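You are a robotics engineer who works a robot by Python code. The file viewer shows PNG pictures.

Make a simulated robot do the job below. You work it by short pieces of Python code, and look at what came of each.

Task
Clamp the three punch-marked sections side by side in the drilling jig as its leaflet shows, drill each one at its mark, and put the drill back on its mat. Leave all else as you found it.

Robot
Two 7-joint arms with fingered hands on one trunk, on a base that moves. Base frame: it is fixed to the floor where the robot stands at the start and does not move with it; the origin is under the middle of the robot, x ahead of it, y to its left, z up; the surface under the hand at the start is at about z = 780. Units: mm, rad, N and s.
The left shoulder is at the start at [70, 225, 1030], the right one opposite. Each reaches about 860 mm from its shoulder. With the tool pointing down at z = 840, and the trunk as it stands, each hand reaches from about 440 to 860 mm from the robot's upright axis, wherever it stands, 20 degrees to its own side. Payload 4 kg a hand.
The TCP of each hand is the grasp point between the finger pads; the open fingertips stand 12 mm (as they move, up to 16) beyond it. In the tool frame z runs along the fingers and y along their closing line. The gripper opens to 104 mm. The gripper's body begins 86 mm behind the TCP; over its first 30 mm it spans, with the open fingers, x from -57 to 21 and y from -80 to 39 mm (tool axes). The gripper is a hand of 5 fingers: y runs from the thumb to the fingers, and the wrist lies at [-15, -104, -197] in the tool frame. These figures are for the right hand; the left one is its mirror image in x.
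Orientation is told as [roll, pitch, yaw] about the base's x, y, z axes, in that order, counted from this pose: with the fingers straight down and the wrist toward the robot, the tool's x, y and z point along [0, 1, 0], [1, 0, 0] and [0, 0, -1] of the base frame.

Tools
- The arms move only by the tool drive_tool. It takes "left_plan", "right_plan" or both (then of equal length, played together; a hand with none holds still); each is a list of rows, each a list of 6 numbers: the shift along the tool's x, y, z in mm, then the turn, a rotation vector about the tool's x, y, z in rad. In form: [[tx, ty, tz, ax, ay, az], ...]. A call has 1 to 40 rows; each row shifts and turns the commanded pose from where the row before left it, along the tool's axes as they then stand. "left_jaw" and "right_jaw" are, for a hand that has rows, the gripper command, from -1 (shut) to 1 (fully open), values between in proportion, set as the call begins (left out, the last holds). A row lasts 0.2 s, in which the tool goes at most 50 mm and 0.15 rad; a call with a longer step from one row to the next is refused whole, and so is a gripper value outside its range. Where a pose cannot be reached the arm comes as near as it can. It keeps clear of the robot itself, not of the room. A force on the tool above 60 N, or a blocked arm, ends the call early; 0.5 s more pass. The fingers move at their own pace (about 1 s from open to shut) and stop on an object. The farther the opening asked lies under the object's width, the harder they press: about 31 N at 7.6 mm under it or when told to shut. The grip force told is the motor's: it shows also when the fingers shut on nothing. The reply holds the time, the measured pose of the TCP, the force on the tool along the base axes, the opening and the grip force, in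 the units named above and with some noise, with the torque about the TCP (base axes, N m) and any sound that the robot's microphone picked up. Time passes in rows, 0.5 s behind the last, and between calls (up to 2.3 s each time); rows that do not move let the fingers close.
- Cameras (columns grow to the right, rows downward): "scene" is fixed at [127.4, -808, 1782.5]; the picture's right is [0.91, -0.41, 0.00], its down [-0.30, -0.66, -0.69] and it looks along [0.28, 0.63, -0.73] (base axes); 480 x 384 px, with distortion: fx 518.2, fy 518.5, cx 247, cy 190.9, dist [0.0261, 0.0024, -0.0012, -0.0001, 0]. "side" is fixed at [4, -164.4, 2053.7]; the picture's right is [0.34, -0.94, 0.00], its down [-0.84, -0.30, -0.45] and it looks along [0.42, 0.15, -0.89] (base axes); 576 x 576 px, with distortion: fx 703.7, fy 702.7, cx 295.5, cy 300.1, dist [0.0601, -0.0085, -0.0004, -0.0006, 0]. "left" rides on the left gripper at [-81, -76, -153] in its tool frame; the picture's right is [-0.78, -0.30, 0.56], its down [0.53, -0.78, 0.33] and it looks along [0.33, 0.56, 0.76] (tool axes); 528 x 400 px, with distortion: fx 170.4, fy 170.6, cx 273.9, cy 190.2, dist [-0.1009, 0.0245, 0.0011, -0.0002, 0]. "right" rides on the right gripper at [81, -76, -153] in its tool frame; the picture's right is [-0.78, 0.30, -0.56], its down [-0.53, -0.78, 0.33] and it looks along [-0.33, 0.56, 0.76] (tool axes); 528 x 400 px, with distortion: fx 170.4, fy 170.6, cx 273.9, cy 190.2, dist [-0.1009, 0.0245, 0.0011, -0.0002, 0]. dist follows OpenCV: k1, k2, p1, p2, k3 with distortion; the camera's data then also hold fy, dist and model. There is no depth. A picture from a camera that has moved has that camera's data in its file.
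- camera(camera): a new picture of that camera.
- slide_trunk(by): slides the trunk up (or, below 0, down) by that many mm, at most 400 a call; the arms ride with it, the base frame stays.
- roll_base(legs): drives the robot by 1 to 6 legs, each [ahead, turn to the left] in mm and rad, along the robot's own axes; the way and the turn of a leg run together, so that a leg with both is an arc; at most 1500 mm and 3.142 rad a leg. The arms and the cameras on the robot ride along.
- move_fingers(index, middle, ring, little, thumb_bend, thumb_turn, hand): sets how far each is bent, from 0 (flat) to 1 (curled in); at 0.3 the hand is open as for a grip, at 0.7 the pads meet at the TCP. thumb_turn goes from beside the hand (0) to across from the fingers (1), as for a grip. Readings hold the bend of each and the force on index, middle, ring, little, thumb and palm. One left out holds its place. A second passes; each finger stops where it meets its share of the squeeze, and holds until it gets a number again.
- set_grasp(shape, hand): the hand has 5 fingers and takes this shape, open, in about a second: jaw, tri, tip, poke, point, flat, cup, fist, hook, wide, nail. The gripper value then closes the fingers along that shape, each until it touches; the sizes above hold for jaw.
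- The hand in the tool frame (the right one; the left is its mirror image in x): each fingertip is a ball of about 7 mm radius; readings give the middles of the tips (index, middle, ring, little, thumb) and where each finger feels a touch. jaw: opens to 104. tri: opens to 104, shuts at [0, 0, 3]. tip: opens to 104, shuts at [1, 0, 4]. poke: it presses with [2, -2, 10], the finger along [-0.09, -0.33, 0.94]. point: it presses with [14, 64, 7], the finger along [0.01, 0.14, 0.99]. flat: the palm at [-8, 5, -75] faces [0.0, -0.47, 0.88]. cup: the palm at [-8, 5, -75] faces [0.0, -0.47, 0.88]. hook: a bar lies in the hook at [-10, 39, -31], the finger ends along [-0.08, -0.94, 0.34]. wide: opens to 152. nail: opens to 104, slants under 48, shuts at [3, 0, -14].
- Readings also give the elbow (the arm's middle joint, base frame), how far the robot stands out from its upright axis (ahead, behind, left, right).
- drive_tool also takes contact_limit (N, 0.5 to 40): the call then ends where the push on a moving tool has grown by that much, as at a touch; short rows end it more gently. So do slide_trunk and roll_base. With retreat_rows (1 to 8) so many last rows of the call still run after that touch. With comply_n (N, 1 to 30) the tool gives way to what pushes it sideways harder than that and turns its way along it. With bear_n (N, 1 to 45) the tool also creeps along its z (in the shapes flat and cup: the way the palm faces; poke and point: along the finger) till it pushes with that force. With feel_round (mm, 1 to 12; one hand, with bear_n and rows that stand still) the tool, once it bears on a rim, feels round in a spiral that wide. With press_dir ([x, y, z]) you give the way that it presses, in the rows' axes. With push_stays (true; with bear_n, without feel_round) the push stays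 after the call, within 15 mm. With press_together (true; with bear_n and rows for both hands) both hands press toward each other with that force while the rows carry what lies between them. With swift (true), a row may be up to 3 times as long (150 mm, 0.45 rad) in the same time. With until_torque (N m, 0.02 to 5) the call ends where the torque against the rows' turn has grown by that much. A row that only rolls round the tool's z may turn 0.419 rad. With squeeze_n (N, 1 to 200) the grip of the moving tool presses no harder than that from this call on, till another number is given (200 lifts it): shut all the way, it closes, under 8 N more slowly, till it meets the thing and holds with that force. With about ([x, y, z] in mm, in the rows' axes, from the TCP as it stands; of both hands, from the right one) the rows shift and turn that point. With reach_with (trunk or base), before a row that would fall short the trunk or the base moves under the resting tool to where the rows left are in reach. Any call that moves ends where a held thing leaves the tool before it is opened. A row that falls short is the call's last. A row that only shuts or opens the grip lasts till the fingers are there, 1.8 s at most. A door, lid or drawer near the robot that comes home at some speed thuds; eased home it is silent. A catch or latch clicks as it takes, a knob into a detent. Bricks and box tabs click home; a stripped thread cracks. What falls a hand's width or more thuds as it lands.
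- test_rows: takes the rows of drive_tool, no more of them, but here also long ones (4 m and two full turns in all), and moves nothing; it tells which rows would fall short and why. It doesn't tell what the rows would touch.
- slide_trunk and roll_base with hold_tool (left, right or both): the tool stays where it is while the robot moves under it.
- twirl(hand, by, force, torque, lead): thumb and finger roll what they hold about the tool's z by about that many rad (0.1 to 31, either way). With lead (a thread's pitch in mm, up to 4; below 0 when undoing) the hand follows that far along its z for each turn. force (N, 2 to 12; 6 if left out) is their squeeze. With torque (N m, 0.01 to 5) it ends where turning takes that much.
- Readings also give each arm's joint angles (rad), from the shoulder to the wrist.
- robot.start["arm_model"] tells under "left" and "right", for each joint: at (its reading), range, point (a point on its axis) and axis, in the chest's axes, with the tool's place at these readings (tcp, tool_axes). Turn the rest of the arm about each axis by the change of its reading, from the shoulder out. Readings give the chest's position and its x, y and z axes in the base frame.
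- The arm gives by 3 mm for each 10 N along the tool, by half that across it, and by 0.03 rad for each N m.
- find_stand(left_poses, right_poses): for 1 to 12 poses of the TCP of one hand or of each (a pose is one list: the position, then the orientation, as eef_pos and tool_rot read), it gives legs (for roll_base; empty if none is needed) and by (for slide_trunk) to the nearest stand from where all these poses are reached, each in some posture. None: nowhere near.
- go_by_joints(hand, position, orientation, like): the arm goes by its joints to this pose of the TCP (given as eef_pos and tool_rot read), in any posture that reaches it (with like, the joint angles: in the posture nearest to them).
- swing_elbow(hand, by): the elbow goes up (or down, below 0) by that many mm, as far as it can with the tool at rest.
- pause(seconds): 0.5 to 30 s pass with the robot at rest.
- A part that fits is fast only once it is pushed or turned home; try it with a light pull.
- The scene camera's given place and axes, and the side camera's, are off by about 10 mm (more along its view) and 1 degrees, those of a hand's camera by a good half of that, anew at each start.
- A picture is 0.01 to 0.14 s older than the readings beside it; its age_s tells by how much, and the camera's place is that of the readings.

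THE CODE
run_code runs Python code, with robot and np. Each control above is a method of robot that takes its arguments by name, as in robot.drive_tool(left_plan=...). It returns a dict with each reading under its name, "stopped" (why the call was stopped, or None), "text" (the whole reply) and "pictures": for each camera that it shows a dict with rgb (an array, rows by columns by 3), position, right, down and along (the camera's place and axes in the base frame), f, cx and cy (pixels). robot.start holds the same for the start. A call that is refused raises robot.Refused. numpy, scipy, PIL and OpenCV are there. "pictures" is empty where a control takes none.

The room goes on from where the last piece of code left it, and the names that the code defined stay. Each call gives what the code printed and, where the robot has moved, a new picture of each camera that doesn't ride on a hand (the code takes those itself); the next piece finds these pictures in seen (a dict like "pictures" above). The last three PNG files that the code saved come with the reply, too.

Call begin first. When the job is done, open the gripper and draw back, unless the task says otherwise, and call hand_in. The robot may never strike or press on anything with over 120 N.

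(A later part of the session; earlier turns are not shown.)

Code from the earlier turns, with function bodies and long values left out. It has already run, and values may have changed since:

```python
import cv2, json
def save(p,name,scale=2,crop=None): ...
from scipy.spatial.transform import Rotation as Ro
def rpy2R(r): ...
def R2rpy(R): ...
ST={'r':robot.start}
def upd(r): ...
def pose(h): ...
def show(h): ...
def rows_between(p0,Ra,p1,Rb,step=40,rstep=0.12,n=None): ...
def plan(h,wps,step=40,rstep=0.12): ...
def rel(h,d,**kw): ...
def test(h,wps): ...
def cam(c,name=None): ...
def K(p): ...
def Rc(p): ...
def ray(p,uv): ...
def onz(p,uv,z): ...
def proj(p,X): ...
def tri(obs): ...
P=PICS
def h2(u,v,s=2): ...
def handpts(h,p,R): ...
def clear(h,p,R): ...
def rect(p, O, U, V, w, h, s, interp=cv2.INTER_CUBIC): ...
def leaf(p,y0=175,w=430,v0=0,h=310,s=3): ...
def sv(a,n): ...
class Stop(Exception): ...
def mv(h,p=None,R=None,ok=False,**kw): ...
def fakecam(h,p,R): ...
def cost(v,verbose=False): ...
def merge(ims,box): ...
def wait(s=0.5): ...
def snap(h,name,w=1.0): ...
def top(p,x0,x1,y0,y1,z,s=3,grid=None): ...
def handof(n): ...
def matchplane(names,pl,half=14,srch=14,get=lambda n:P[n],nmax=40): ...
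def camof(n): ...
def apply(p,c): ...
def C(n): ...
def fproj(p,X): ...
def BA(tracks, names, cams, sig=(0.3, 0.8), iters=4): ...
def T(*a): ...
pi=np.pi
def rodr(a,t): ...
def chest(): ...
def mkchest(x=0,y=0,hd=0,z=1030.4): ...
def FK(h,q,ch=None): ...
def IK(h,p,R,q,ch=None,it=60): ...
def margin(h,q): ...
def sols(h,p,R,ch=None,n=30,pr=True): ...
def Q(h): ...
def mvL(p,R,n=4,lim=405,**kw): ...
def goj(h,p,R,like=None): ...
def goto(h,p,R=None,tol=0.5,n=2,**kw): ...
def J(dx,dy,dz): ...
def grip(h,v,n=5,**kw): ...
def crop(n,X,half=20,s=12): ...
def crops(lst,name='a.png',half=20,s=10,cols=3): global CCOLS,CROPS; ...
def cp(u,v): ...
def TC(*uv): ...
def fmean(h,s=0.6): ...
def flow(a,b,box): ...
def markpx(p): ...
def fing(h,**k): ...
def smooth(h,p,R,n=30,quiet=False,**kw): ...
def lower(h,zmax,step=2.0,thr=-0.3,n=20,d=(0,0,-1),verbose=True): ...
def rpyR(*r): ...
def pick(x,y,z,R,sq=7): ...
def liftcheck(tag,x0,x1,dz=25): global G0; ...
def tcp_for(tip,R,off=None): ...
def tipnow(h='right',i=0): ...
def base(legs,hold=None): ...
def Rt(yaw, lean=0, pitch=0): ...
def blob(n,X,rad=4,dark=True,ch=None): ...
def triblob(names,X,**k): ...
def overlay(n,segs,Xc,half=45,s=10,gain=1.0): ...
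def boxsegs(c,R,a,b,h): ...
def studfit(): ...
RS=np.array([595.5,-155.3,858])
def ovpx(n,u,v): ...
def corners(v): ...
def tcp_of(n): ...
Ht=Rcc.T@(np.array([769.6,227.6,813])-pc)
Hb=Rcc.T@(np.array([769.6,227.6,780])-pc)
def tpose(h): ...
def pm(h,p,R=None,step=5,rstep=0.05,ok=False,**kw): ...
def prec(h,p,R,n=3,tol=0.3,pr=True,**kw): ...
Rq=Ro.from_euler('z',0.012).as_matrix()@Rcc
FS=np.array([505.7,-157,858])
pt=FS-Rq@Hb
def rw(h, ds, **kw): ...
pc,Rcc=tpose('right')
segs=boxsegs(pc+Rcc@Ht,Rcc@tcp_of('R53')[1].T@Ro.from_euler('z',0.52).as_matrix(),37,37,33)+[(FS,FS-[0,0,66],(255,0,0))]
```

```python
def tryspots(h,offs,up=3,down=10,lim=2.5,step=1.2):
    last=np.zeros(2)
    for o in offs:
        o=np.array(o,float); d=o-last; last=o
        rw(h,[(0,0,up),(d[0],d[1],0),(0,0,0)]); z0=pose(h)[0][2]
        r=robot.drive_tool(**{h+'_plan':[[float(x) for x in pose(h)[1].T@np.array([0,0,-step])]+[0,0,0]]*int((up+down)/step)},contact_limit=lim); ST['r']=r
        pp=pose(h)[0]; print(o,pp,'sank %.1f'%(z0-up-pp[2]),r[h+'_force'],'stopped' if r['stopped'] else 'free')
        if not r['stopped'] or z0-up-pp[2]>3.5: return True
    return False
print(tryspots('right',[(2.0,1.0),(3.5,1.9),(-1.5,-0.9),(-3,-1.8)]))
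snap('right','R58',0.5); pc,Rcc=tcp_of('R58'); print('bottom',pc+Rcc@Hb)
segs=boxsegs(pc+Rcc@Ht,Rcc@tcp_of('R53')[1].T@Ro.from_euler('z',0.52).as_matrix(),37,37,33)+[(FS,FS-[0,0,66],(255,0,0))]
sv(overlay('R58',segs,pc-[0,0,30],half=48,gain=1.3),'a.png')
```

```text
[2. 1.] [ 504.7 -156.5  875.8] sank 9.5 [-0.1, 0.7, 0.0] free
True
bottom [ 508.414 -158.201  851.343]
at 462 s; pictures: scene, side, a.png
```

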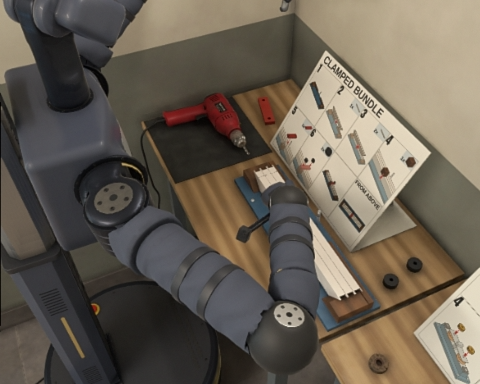

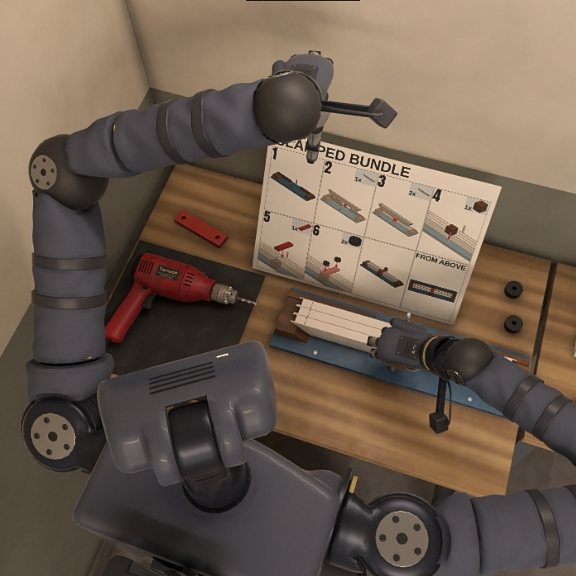

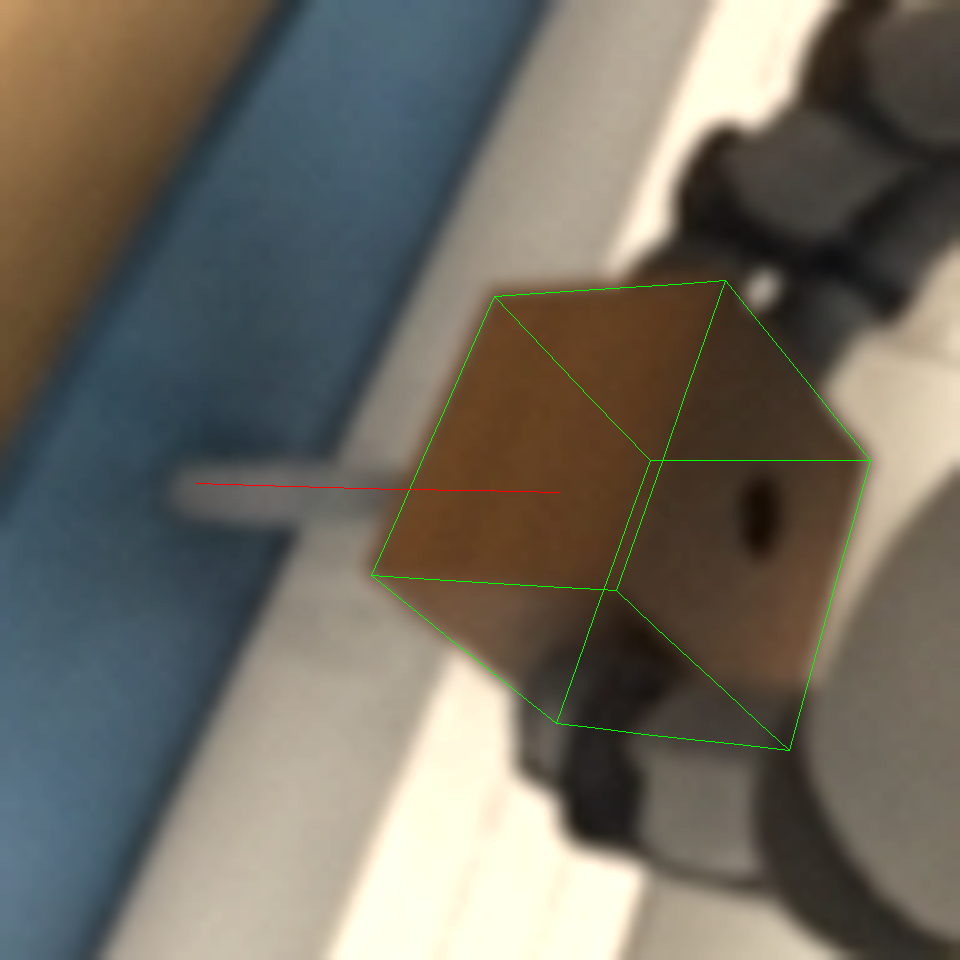

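```python
r=rw('right',[(0,0,-3)]*10,contact_limit=3.5,comply_n=2); show('right')
if not r['stopped']: r=rw('right',[(0,0,-2)]*17,contact_limit=3.5,comply_n=2); show('right')
snap('right','R59',0.5); pc,Rcc=tcp_of('R59'); print('bottom',pc+Rcc@Hb,ST['r']['right_mean force']); save(P['R59'],'a.png',2)
```

```text
right t 464.3 pos [504.5, -155.3, 846.4] rot [-0.395, 0.002, 1.607] F [-0.3, -0.7, -0.2] T [-0.01, 0.0, 0.0] gap 30.7 gf 6.9 ff [3.4, 4.0, 0.1, 0.1, 7.3, 0.1]
  > right_touch: [[8.0, 17.5, 4.6], [-7.6, 16.8, 3.9], -, -, [0.9, -20.4, 2.9]]
STOPPED: stopped in row 17 (right hand): the force on the tool changed by as much as was asked; the commanded pose now lies on the row's line, as far along as the tool got
right t 468.3 pos [505.9, -155.5, 816.0] rot [-0.396, 0.002, 1.607] F [0.7, 0.5, 0.8] T [-0.03, 0.04, 0.01] gap 30.7 gf 6.6 ff [3.3, 4.1, 0.0, 0.0, 7.4, 0.0]
  > right_touch: [[8.1, 17.1, 4.1], [-7.6, 17.1, 3.7], -, -, [0.6, -21.0, 2.6]]
bottom [ 507.887 -156.107  791.236] [0.4, -0.08, 0.77]
at 469 s; pictures: scene, side, a.png
```

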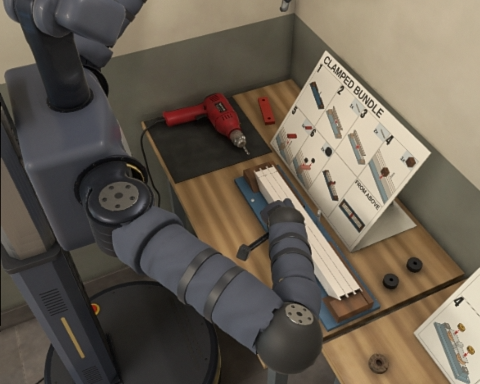

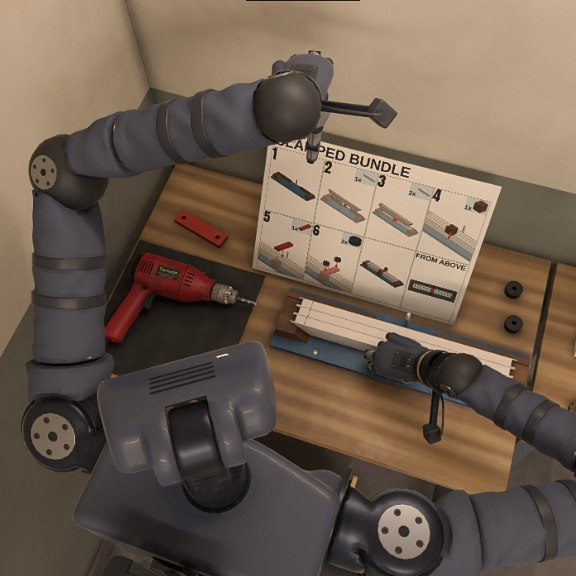

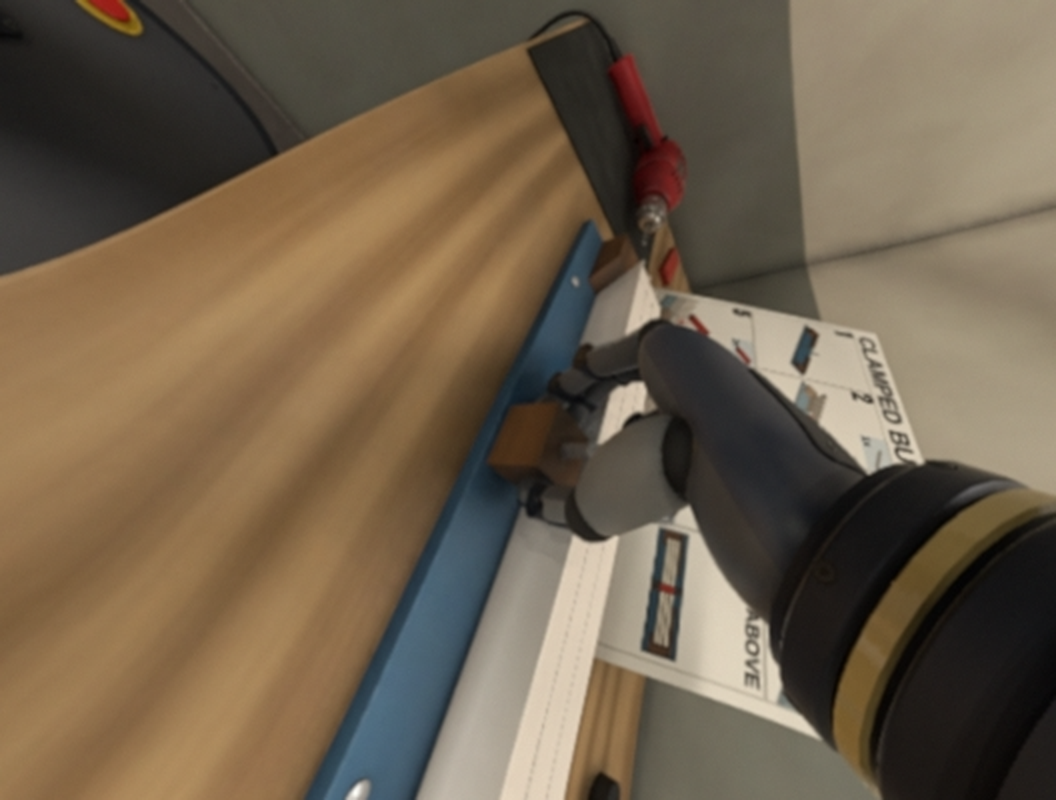

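```python
grip('right',-0.1,5)
rw('right',[(-1,0,10)]*7,contact_limit=4); show('right')
mv('right',(560,0,950),Rt(0.6,0.1))
P['s24']=cam('side'); snap('left','L11',0.5)
base([[0,0.25]],'both'); base([[0,0.25]],'both')
test('right',[((620,200,920),(0,0,0.1)),((682.5,312,850),(0,0,-0.25)),((682.5,312,790),None)])
sv(np.vstack([top(C(n),470,620,-400,80,828,2.9,20) for n in('s24','L11')]),'a.png')
```

```text
right t 471.1 pos [506.4, -155.7, 815.7] rot [-0.394, 0.002, 1.606] F [3.5, -0.2, 0.6] T [0.03, 0.16, -0.03] gap 46.6 gf 0.0 ff [0.1, 0.0, 3.5, 0.0, 0.0, 0.0]
  > right_touch: [-, -, [-22.8, -2.3, -40.5], -, -]
[0.52, 0.52, 0.93, 0.96, 0.53, 1.0] [[8.8, 29.7, 4.6], [-8.5, 29.9, 3.5], [-24.8, -6.2, -52.0], [-35.8, -9.2, -62.4], [1.0, -31.9, 2.8]]
right t 474.4 pos [497.2, -157.8, 886.0] rot [-0.397, 0.001, 1.607] F [0.1, 0.7, 0.0] T [-0.02, -0.02, -0.01] gap 46.6 gf 0.2 ff [0.1, 0.0, 0.0, 0.1, 0.1, 0.1]
right t 476.8 pos [560.0, 1.7, 949.7] rot [-0.1, 0.004, 0.599] F [-0.5, 0.2, 0.0] T [-0.01, 0.0, -0.01] gap 46.6 gf 0.1 ff [0.1, 0.1, 0.1, 0.0, 0.0, 0.1]
[90.2, 0.2, 0.252] [90.6, 0.7, 1123.1] Lelbow [362.6, 277.6, 1327.7] Relbow [497.8, -362.2, 1161.8] [629.4, 42.8, 1292.2] [560.1, 2.1, 949.3]
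[88.0, -2.9, 0.45] [90.8, 0.4, 1123.1] Lelbow [320.4, 244.5, 1323.6] Relbow [520.3, -361.5, 1148.5] [629.2, 42.8, 1292.3] [559.6, 0.1, 950.2]
every row is in reach
right fingertips at the last pose, as now bent (base frame): [[715.0, 315.0, 786.0], [711.0, 298.0, 786.0], [671.0, 291.0, 846.0], [666.0, 281.0, 851.0], [653.0, 323.0, 787.0]]
at 483 s; pictures: scene, side, a.png
```

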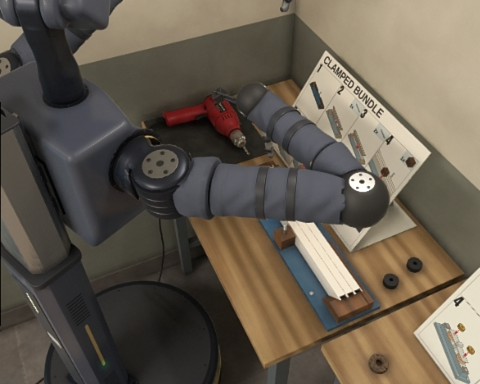

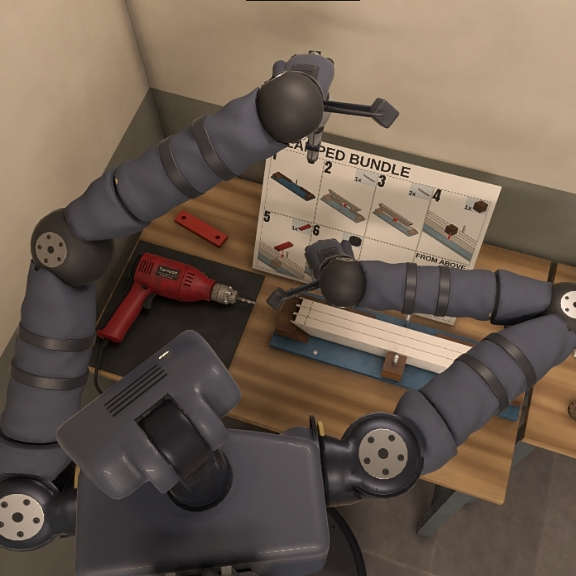

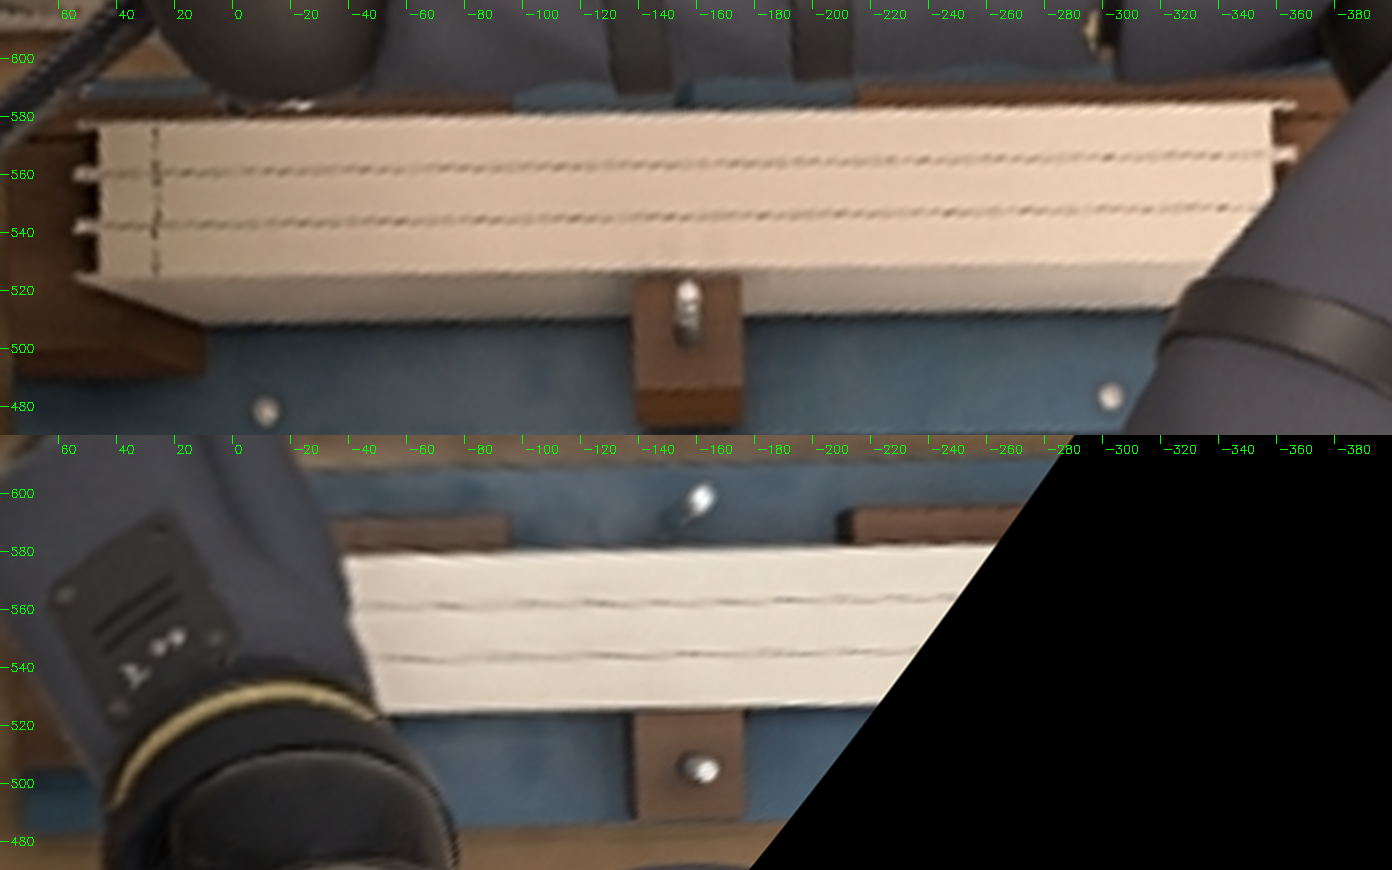

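```python
Rs=Rt(-0.25,-0.06)
mv('right',(620,200,920),Rt(0.1,0)); mv('right',(675,280,870),Rs); snap('right','R60')
mv('right',(682.5,312,835),Rs,step=8,contact_limit=3); snap('right','R61')
print(Q('right'),ST['r']['right_elbow'],ST['r']['right_fingertips'])
S1=triblob(['R50','R51','R52','R53','R60','R61','s22'],(693,355,790.5),rad=7,ch=0); S2=triblob(['R50','R51','R52','s22','l0','R60'],(671,268.5,790.5),rad=6,ch=0); print(np.linalg.norm(S1-S2),(S1+S2)/2,np.arctan2(*(S1-S2)[:2]))
sv(np.hstack([top(C(n),640,730,240,390,790,4.4,10) for n in('R60','R61')]),'a.png'); save(P['R61'],'b.png',2)
```

```text
right t 484.7 pos [622.5, 200.6, 920.8] rot [-0.001, 0.0, 0.097] F [0.9, -0.3, -0.4] T [0.02, -0.01, 0.02] gap 46.5 gf 0.1 ff [0.0, 0.0, 0.0, 0.1, 0.1, 0.0]
right t 485.8 pos [673.7, 279.2, 868.7] rot [0.059, 0.005, -0.25] F [0.3, -0.3, -0.8] T [0.04, -0.02, 0.02] gap 46.5 gf 0.0 ff [0.0, 0.1, 0.0, 0.1, 0.0, 0.1]
right t 489.2 pos [682.7, 313.9, 834.1] rot [0.062, 0.002, -0.247] F [0.0, 0.1, 0.1] T [0.0, -0.03, 0.01] gap 46.5 gf 0.0 ff [0.0, 0.0, 0.0, 0.1, 0.0, 0.0]
[ 1.405 -0.087 -1.632  0.911  0.82  -1.492  1.796] [521.5, 11.3, 1075.4] [[8.8, 29.7, 4.6], [-8.5, 29.9, 3.5], [-24.6, -7.0, -55.5], [-35.6, -9.5, -60.5], [1.0, -31.9, 2.8]]
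[693.7 354.7 775.2] [(4.9, -4.7), (-3.4, 2.9), (-4.8, 2.9), (-6.7, 7.4), (-1.7, 2.2), (-4.4, 2.1), (2.6, -4.3)]
[667.5 270.1 792.3] [(-0.8, -0.4), (-1.8, 1.1), (-3.8, -0.1), (4.8, -4.8), (-0.2, 1.7), (-1.3, 1.8)]
90.16813158745522 [680.601 312.414 783.785] 0.2995997071691594
at 490 s; pictures: scene, side, a.png, b.png
```

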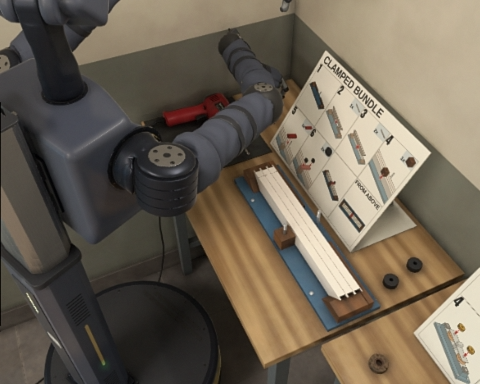

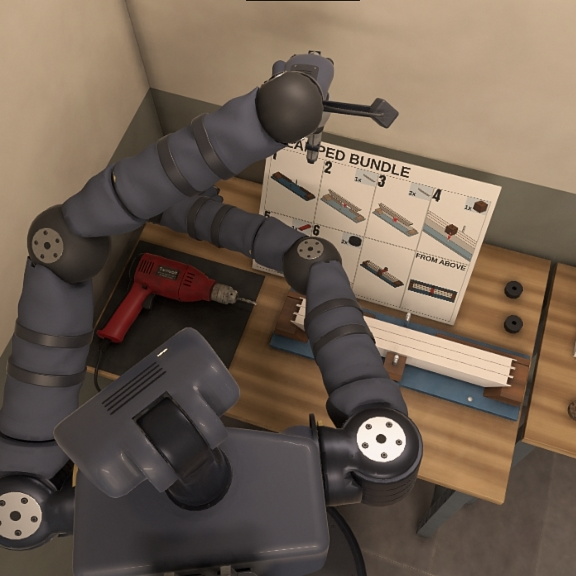

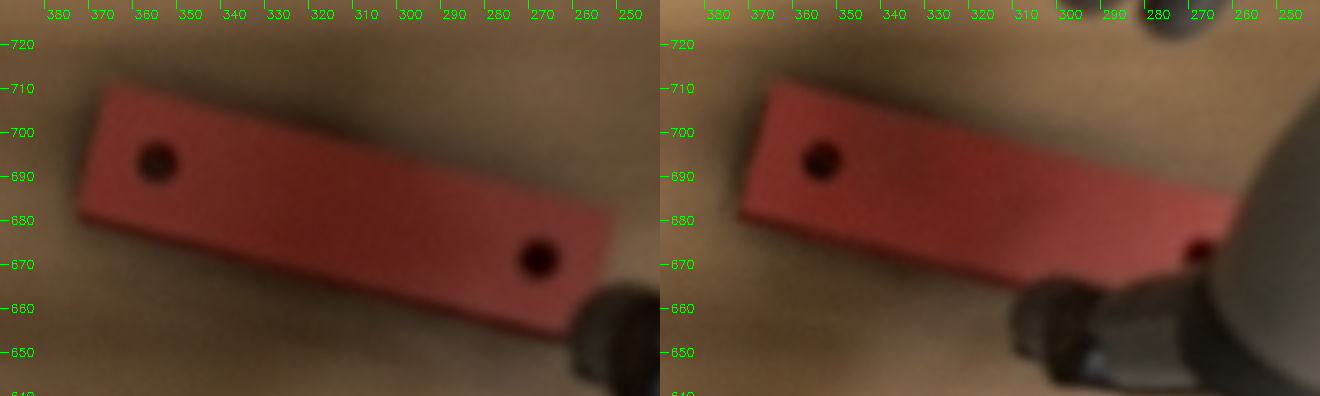

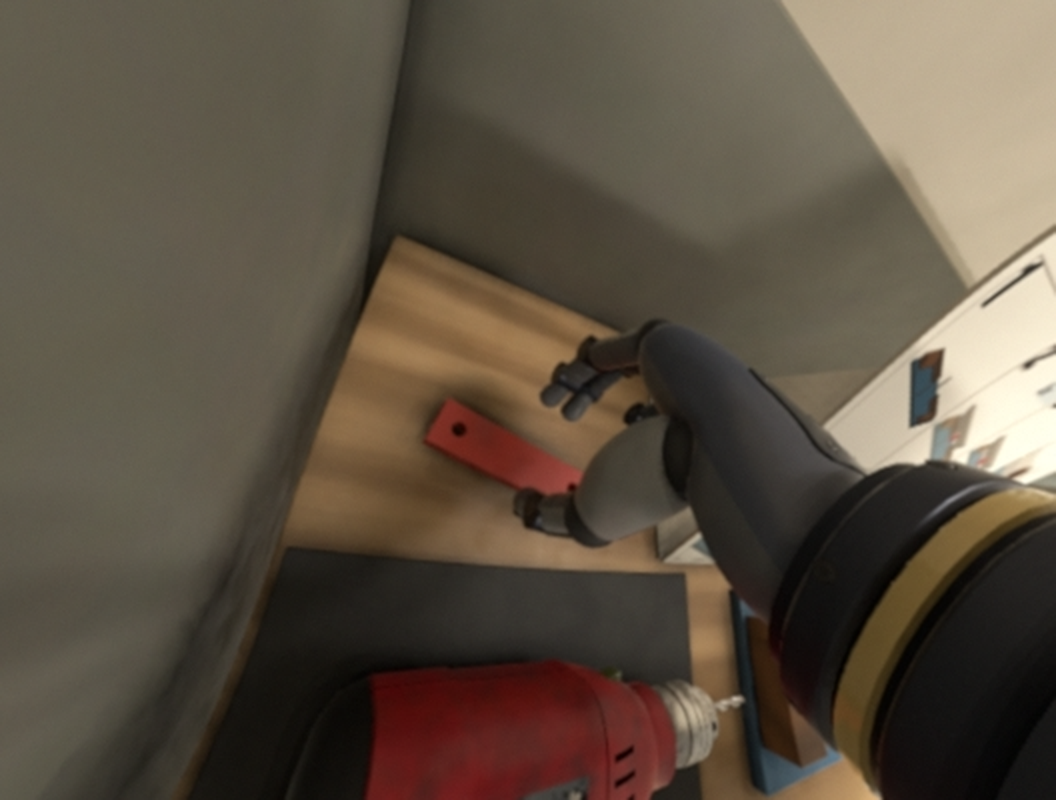

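```python
prec('right',np.array([682.8,310.7,803]),Rs,n=2,contact_limit=3)
r=rw('right',[(0,0,-1.5)]*12,contact_limit=2.5); show('right'); print(tpose('right')[0])
rw('right',[(0,0,0.7)])
grip('right',-1,10,squeeze_n=7)
snap('right','R62',0.5); save(P['R62'],'a.png',4,(160,130,380,330))
```

```text
err [-0.056  2.147  1.522] [-1.663 -1.683 -0.867]
err [-0.    -1.112  1.055] [-0.138 -1.117 -2.613]
STOPPED: stopped in row 11 (right hand): the force on the tool changed by as much as was asked; the commanded pose now lies on the row's line, as far along as the tool got
right t 497.6 pos [682.1, 311.6, 794.4] rot [0.059, -0.004, -0.251] F [-0.7, 1.0, 1.1] T [0.01, -0.05, 0.02] gap 46.4 gf 0.3 ff [0.0, 1.8, 0.0, 0.0, 0.0, 0.0]
  > right_touch: [-, [-13.1, 28.2, 11.2], -, -, -]
[682.084 312.041 792.698]
right t 501.2 pos [682.3, 311.6, 794.0] rot [0.06, -0.001, -0.253] F [0.2, 0.2, 0.6] T [-0.01, -0.01, -0.04] gap 25.2 gf 7.3 ff [3.1, 3.5, 0.0, 0.1, 6.4, 0.0]
  > right_touch: [[9.6, 13.5, 4.3], [-8.5, 14.7, 4.2], -, -, [-0.1, -15.4, 3.2]]
[0.6, 0.6, 1.0, 1.0, 0.6, 1.0] [[9.0, 20.2, 4.5], [-8.9, 20.0, 4.2], [-24.5, -4.3, -65.8], [-37.6, -5.0, -71.3], [0.1, -20.9, 2.9]]
at 502 s; pictures: scene, side, a.png
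```

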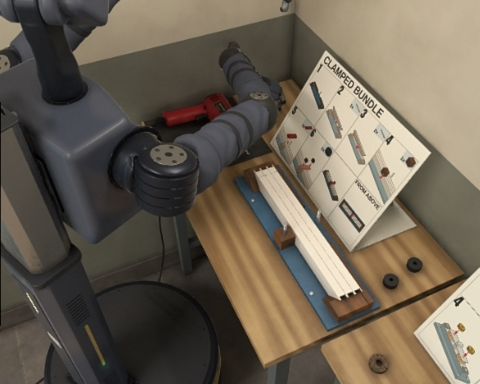

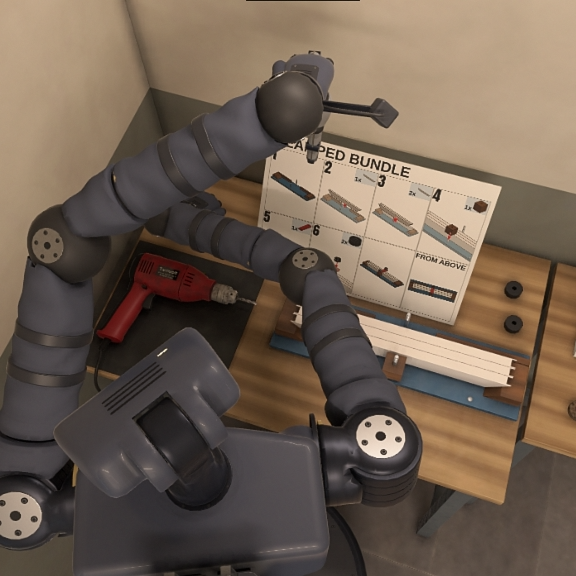

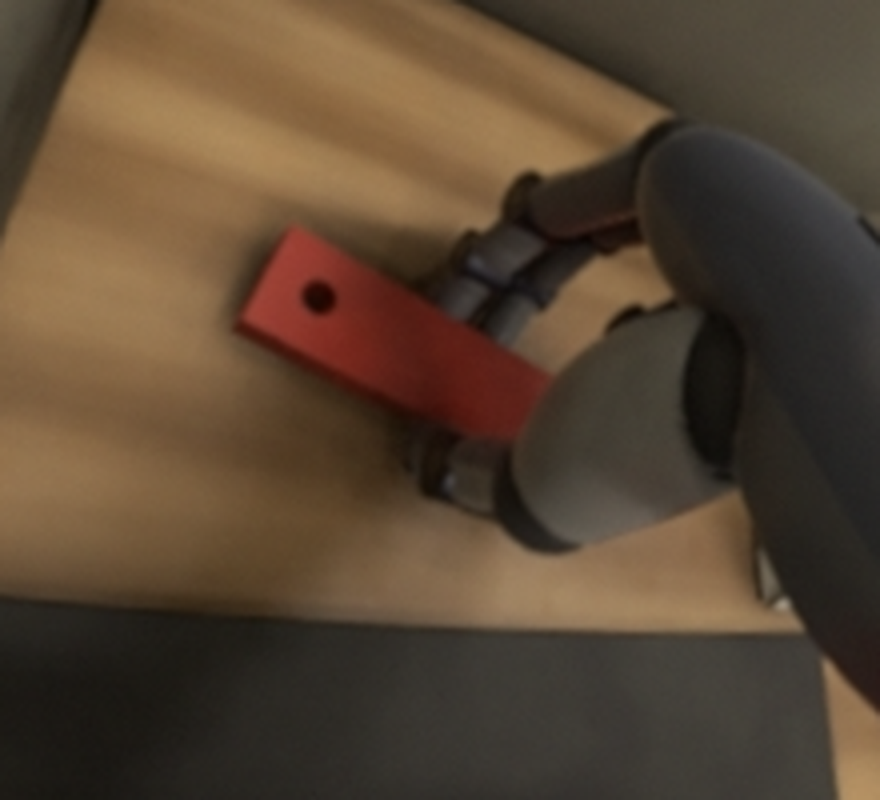

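```python
def holepx(n,uv0,rad=5):
    g=P[n]['rgb'][...,0].astype(float); u0,v0=int(round(uv0[0])),int(round(uv0[1]))
    for it in range(3):
        W=g[v0-rad:v0+rad+1,u0-rad:u0+rad+1]; yy,xx=np.mgrid[-rad:rad+1,-rad:rad+1]; lo,hi=np.percentile(W,5),np.percentile(W,90); w=np.clip((hi-W)/(hi-lo)-0.3,0,0.4)
        c=np.array([u0+(w*xx).sum()/w.sum(),v0+(w*yy).sum()/w.sum()]); u0,v0=int(round(c[0])),int(round(c[1]))
    return c
h0=holepx('R62',(160+319/4,130+297/4),6); print(h0,onz(C('R62'),h0,790),tcp_of('R62')[0])
rw('right',[(0,0,2)]*5)
for i in range(3):
    snap('right','R63',1.0); r=ST['r']; print(holepx('R63',h0,6),r['right_mean force'],r['right_finger forces'],r['right_finger_gap'])
show('right'); save(P['R63'],'a.png',4,(160,130,380,330))
```

```text
[239.486 204.021] [693.804 353.241 790.   ] [682.844 310.6   792.369]
[238.92  203.795] [0.11, 0.04, -1.13] [3.6, 2.7, 0.0, 0.0, 6.4, 0.1] 24.2
[238.926 203.8  ] [-0.21, 0.06, -1.32] [3.6, 2.7, 0.1, 0.0, 6.3, 0.1] 24.2
[239.236 204.133] [-0.11, 0.06, -1.11] [3.8, 2.7, 0.0, 0.0, 6.5, 0.0] 23.5
right t 506.9 pos [682.7, 309.5, 802.9] rot [0.06, -0.001, -0.253] F [-0.7, -0.2, -0.6] T [0.0, 0.03, 0.01] gap 23.5 gf 7.1 ff [3.8, 2.7, 0.0, 0.0, 6.5, 0.0]
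  > right_touch: [[8.2, 13.9, 4.2], [-9.1, 14.5, 3.9], -, -, [0.3, -15.2, 2.4]]
at 507 s; pictures: scene, side, a.png
```

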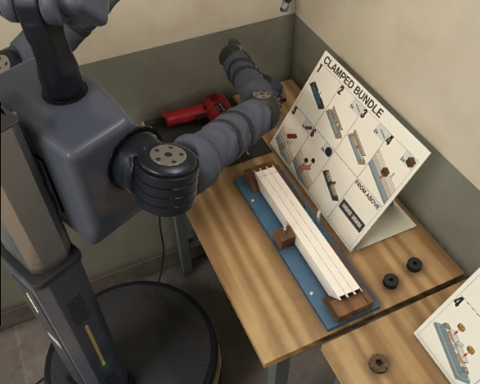

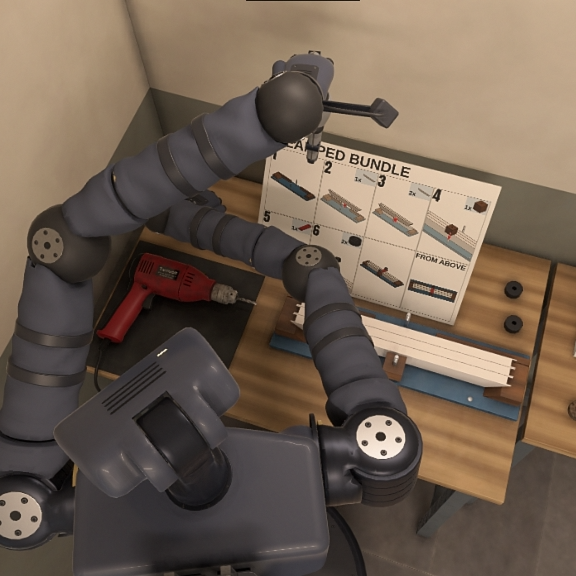

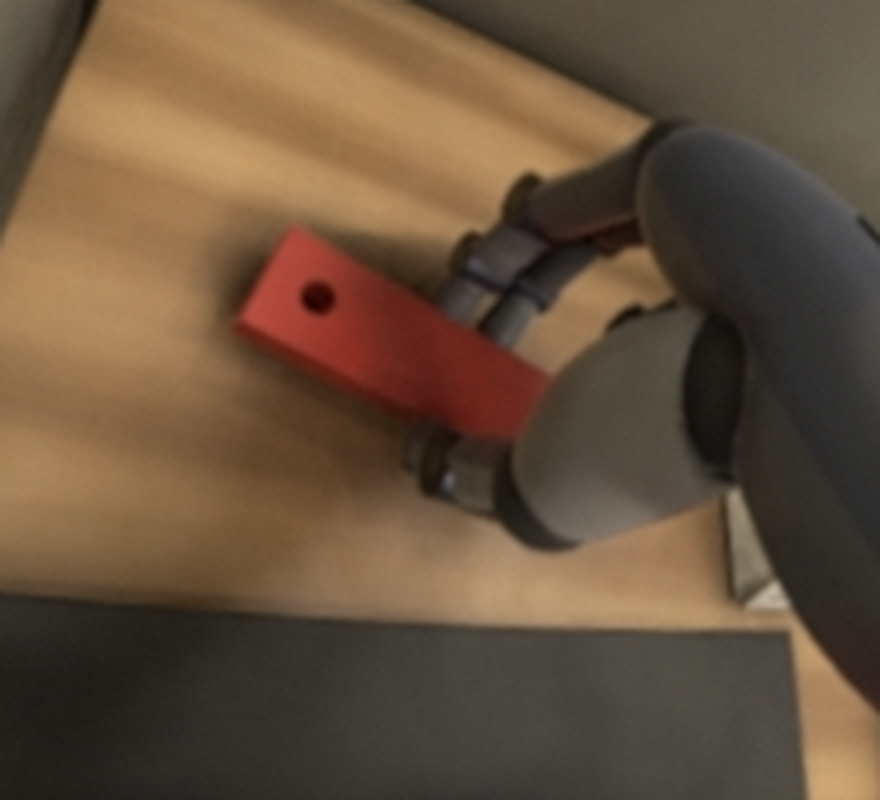

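```python
for i in range(4):
    snap('right','R63',5.0); r=ST['r']; print(holepx('R63',h0,6),r['right_mean force'],r['right_finger forces'],r['right_finger_gap'],r['right_fingertips'][0],r['right_fingertips'][4])
show('right')
```

```text
[239.414 204.344] [0.01, 0.09, -1.04] [3.8, 2.7, 0.0, 0.0, 6.6, 0.1] 22.8 [8.9, 20.0, 4.5] [0.4, -20.8, 2.7]
[239.707 204.623] [-0.07, -0.05, -1.16] [3.8, 2.8, 0.1, 0.0, 6.6, 0.0] 26.1 [7.8, 18.7, 3.8] [0.4, -20.8, 2.7]
[239.7   204.605] [-0.14, 0.0, -1.21] [3.8, 2.8, 0.0, 0.0, 6.6, 0.1] 26.1 [7.8, 18.7, 3.8] [0.4, -20.8, 2.7]
[239.714 204.611] [-0.08, 0.02, -1.02] [3.7, 2.8, 0.1, 0.0, 6.5, 0.1] 26.1 [7.8, 18.7, 3.8] [0.4, -20.8, 2.7]
right t 526.9 pos [682.7, 309.5, 802.9] rot [0.06, -0.001, -0.253] F [0.0, 0.9, 0.5] T [-0.02, 0.0, -0.02] gap 26.1 gf 7.2 ff [3.7, 2.8, 0.1, 0.0, 6.5, 0.1]
  > right_touch: [[7.2, 14.2, 3.9], [-8.6, 14.2, 4.6], -, -, [-0.4, -16.4, 3.2]]
at 527 s; pictures: scene, side
```

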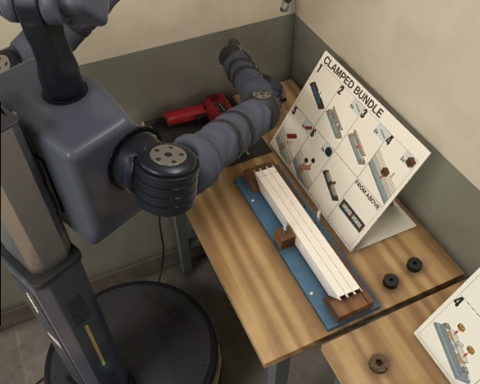

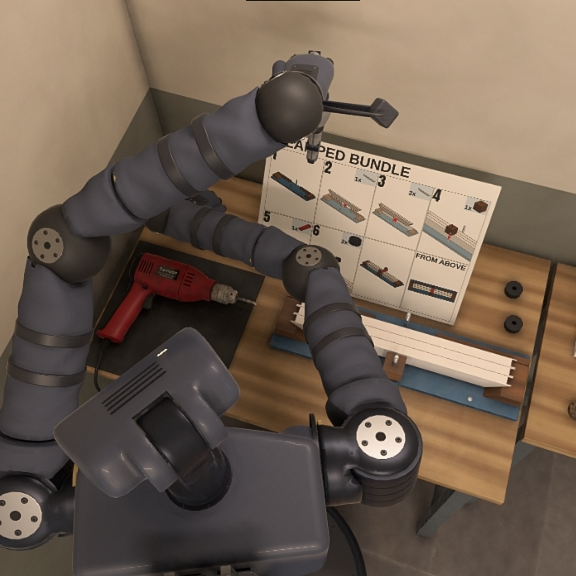

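```python
pc,Rcc=tcp_of('R62'); RS0=Rcc; H1=Rcc.T@(np.array([693.6,353.6,790])-pc); H2=Rcc.T@(np.array([671.4,266.4,790])-pc); print(H1,H2)
Rz=lambda a:Ro.from_euler('z',a).as_matrix()
smooth('right',(675,290,880),None,12,quiet=True)
smooth('right',(600,150,885),Rz(0.4)@RS0,16,quiet=True); snap('right','Rt',0); print(holepx('Rt',h0,6))
smooth('right',(560,10,890),Rz(1.0)@RS0,16); snap('right','Rt',0); print(holepx('Rt',h0,6))
base([[0,-0.25]],'both'); base([[0,-0.2]],'both'); snap('right','Rt',0); print(holepx('Rt',h0,6))
Rst=Rz(pi/2+0.018+0.25)@RS0
smooth('right',(550,-156,890),Rst,20)
snap('right','R64'); print(holepx('R64',h0,6)); P['s25']=cam('side'); snap('left','L12',0); P['c25']=cam('scene')
save(P['R64'],'a.png',2)
```

```text
[44.109 -0.335  4.959] [-45.718  -0.043  -0.307]
[239.783 204.146]
right t 537.0 pos [559.4, 11.1, 888.9] rot [0.061, -0.007, 0.753] F [0.1, 0.5, -1.0] T [-0.01, 0.0, 0.01] gap 26.2 gf 6.8 ff [3.8, 2.8, 0.0, 0.0, 6.6, 0.0]
  > right_touch: [[7.7, 14.2, 3.9], [-9.4, 14.1, 4.6], -, -, [0.2, -16.4, 2.8]]
[239.51 204.49]
[91.3, 0.4, 0.2] [90.6, 0.2, 1130.4] Lelbow [377.9, 283.8, 1321.3] Relbow [478.7, -389.6, 1115.3] [629.2, 44.4, 1291.6] [559.0, 10.6, 890.0]
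[91.7, -0.5, -0.007] [90.5, 0.2, 1130.0] Lelbow [423.1, 295.1, 1318.9] Relbow [447.2, -384.1, 1113.2] [630.3, 44.0, 1292.1] [559.5, 11.6, 890.9]
[239.469 204.521]
right t 546.9 pos [550.5, -157.1, 888.6] rot [0.057, -0.004, 1.588] F [0.3, 0.8, -0.5] T [-0.02, -0.02, -0.01] gap 26.2 gf 7.0 ff [3.8, 2.8, 0.0, 0.0, 6.6, 0.0]
  > right_touch: [[8.4, 14.3, 3.9], [-9.0, 13.5, 3.9], -, -, [0.5, -16.0, 3.3]]
[239.111 204.486]
at 548 s; pictures: scene, side, a.png
```

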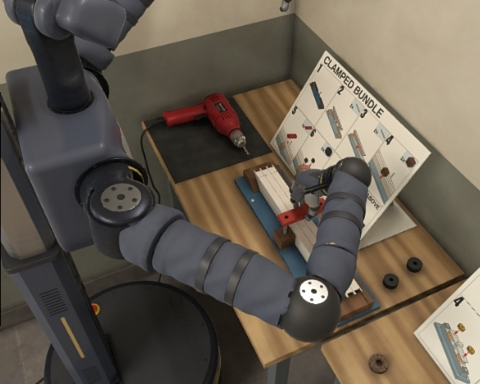

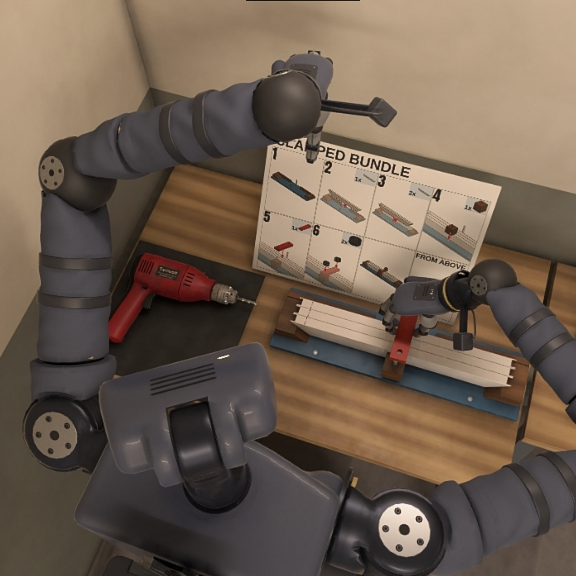

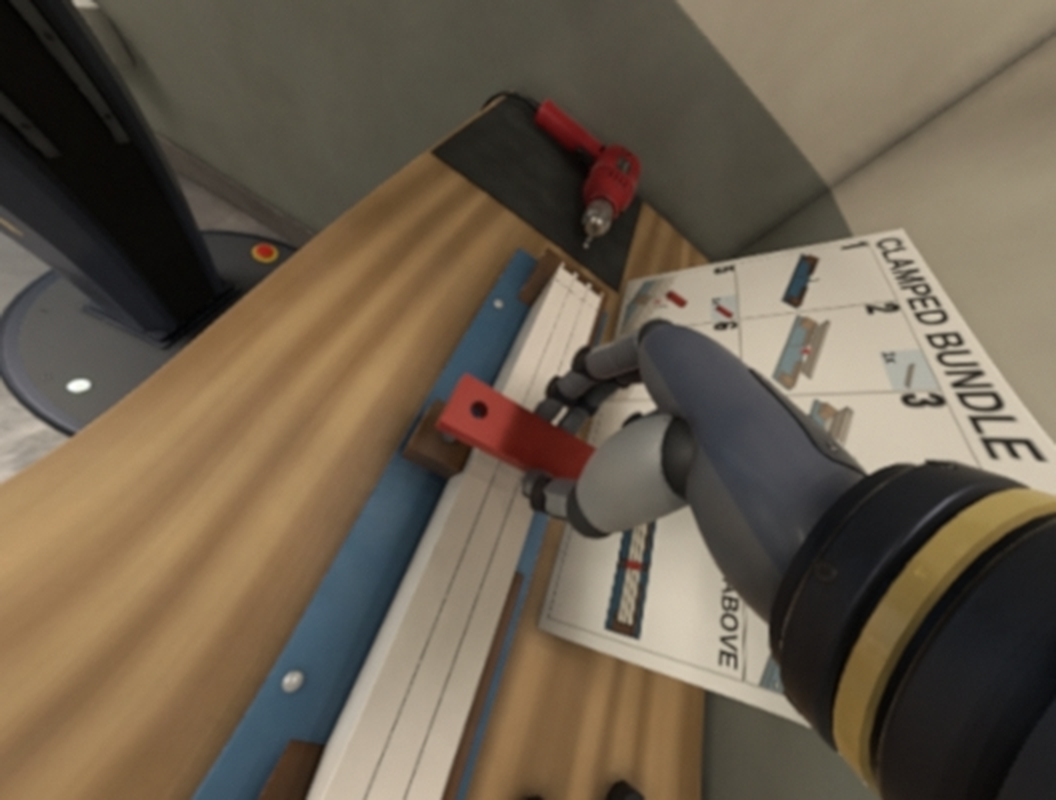

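```python
pc,Rcc=tcp_of('R64'); print(pc,pose('right')[0],pc+Rcc@H1,pc+Rcc@H2)
def strapview(ns,z,name='a.png'):
    out=[]
    for n in ns:
        a=top(C(n),480,620,-190,-125,z,6,10).copy()
        for S in (FS,RS): cv2.circle(a,(int((-125-S[1])*6),int((620-S[0])*6)),18,(0,255,255),1)
        out.append(a)
    sv(np.hstack(out),name)
Y=triblob(['R64','s25','c25'],pc+Rcc@H1,rad=2,ch=0)
strapview(['R64','s25','L12'],Y[2])
```

```text
[ 548.895 -158.174  888.663] [ 549.8 -157.1  888.1] [ 504.585 -159.253  886.252] [ 594.549 -157.431  886.336]
[ 505.1 -160.1  888.2] [(0.8, -0.1), (0.0, 0.7), (0.2, -0.1)]
at 548 s; pictures: a.png
```

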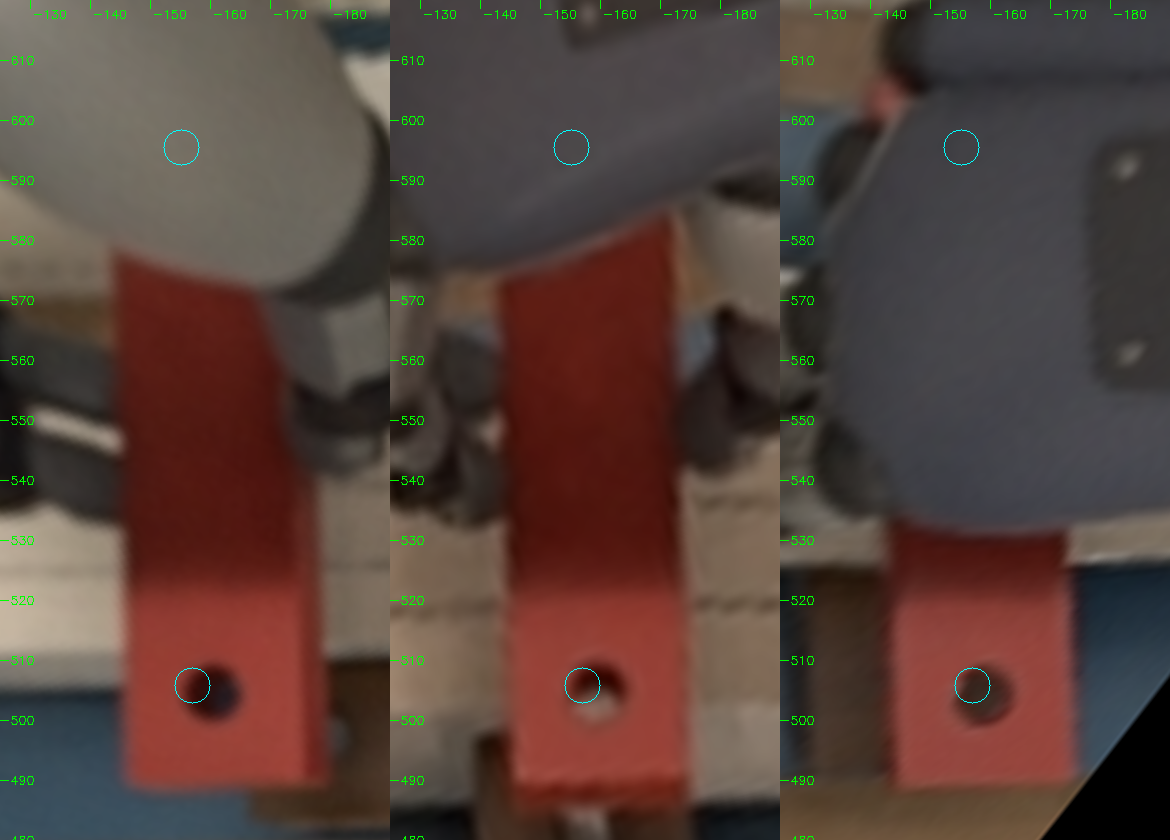

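```python
Rst2=Rz(-0.007)@Rcc
tgt=pc+np.array([0.9,1.8,0]); 
prec('right',tgt+[0,0,-14],Rst2,n=2,step=3)
snap('right','R65',0); P['s26']=cam('side'); snap('left','L13',0)
strapview(['R65','s26','L13'],873.5)
r=rw('right',[(0,0,-1.5)]*14,contact_limit=2); show('right'); print(tpose('right')[0])
snap('right','R66',0.5); print(holepx('R66',h0,6)); save(P['R66'],'b.png',4,(160,130,380,330))
```

```text
err [1.705 1.265 0.103] [-0.979  0.288 -2.575]
err [-0.1    0.68  -0.798] [ 0.364 -1.027 -1.134]
STOPPED: stopped in row 4 (right hand): the force on the tool changed by as much as was asked; the commanded pose now lies on the row's line, as far along as the tool got
right t 552.5 pos [549.9, -156.4, 873.4] rot [0.057, -0.004, 1.58] F [-0.2, 0.4, -1.2] T [0.01, 0.03, 0.0] gap 26.2 gf 6.7 ff [3.9, 3.0, 0.0, 0.0, 6.7, 0.1]
  > right_touch: [[8.2, 14.9, 3.9], [-8.9, 13.6, 4.2], -, -, [-0.5, -16.3, 3.1]]
[ 547.681 -155.667  872.873]
[239.834 203.376]
at 553 s; pictures: scene, side, a.png, b.png
```

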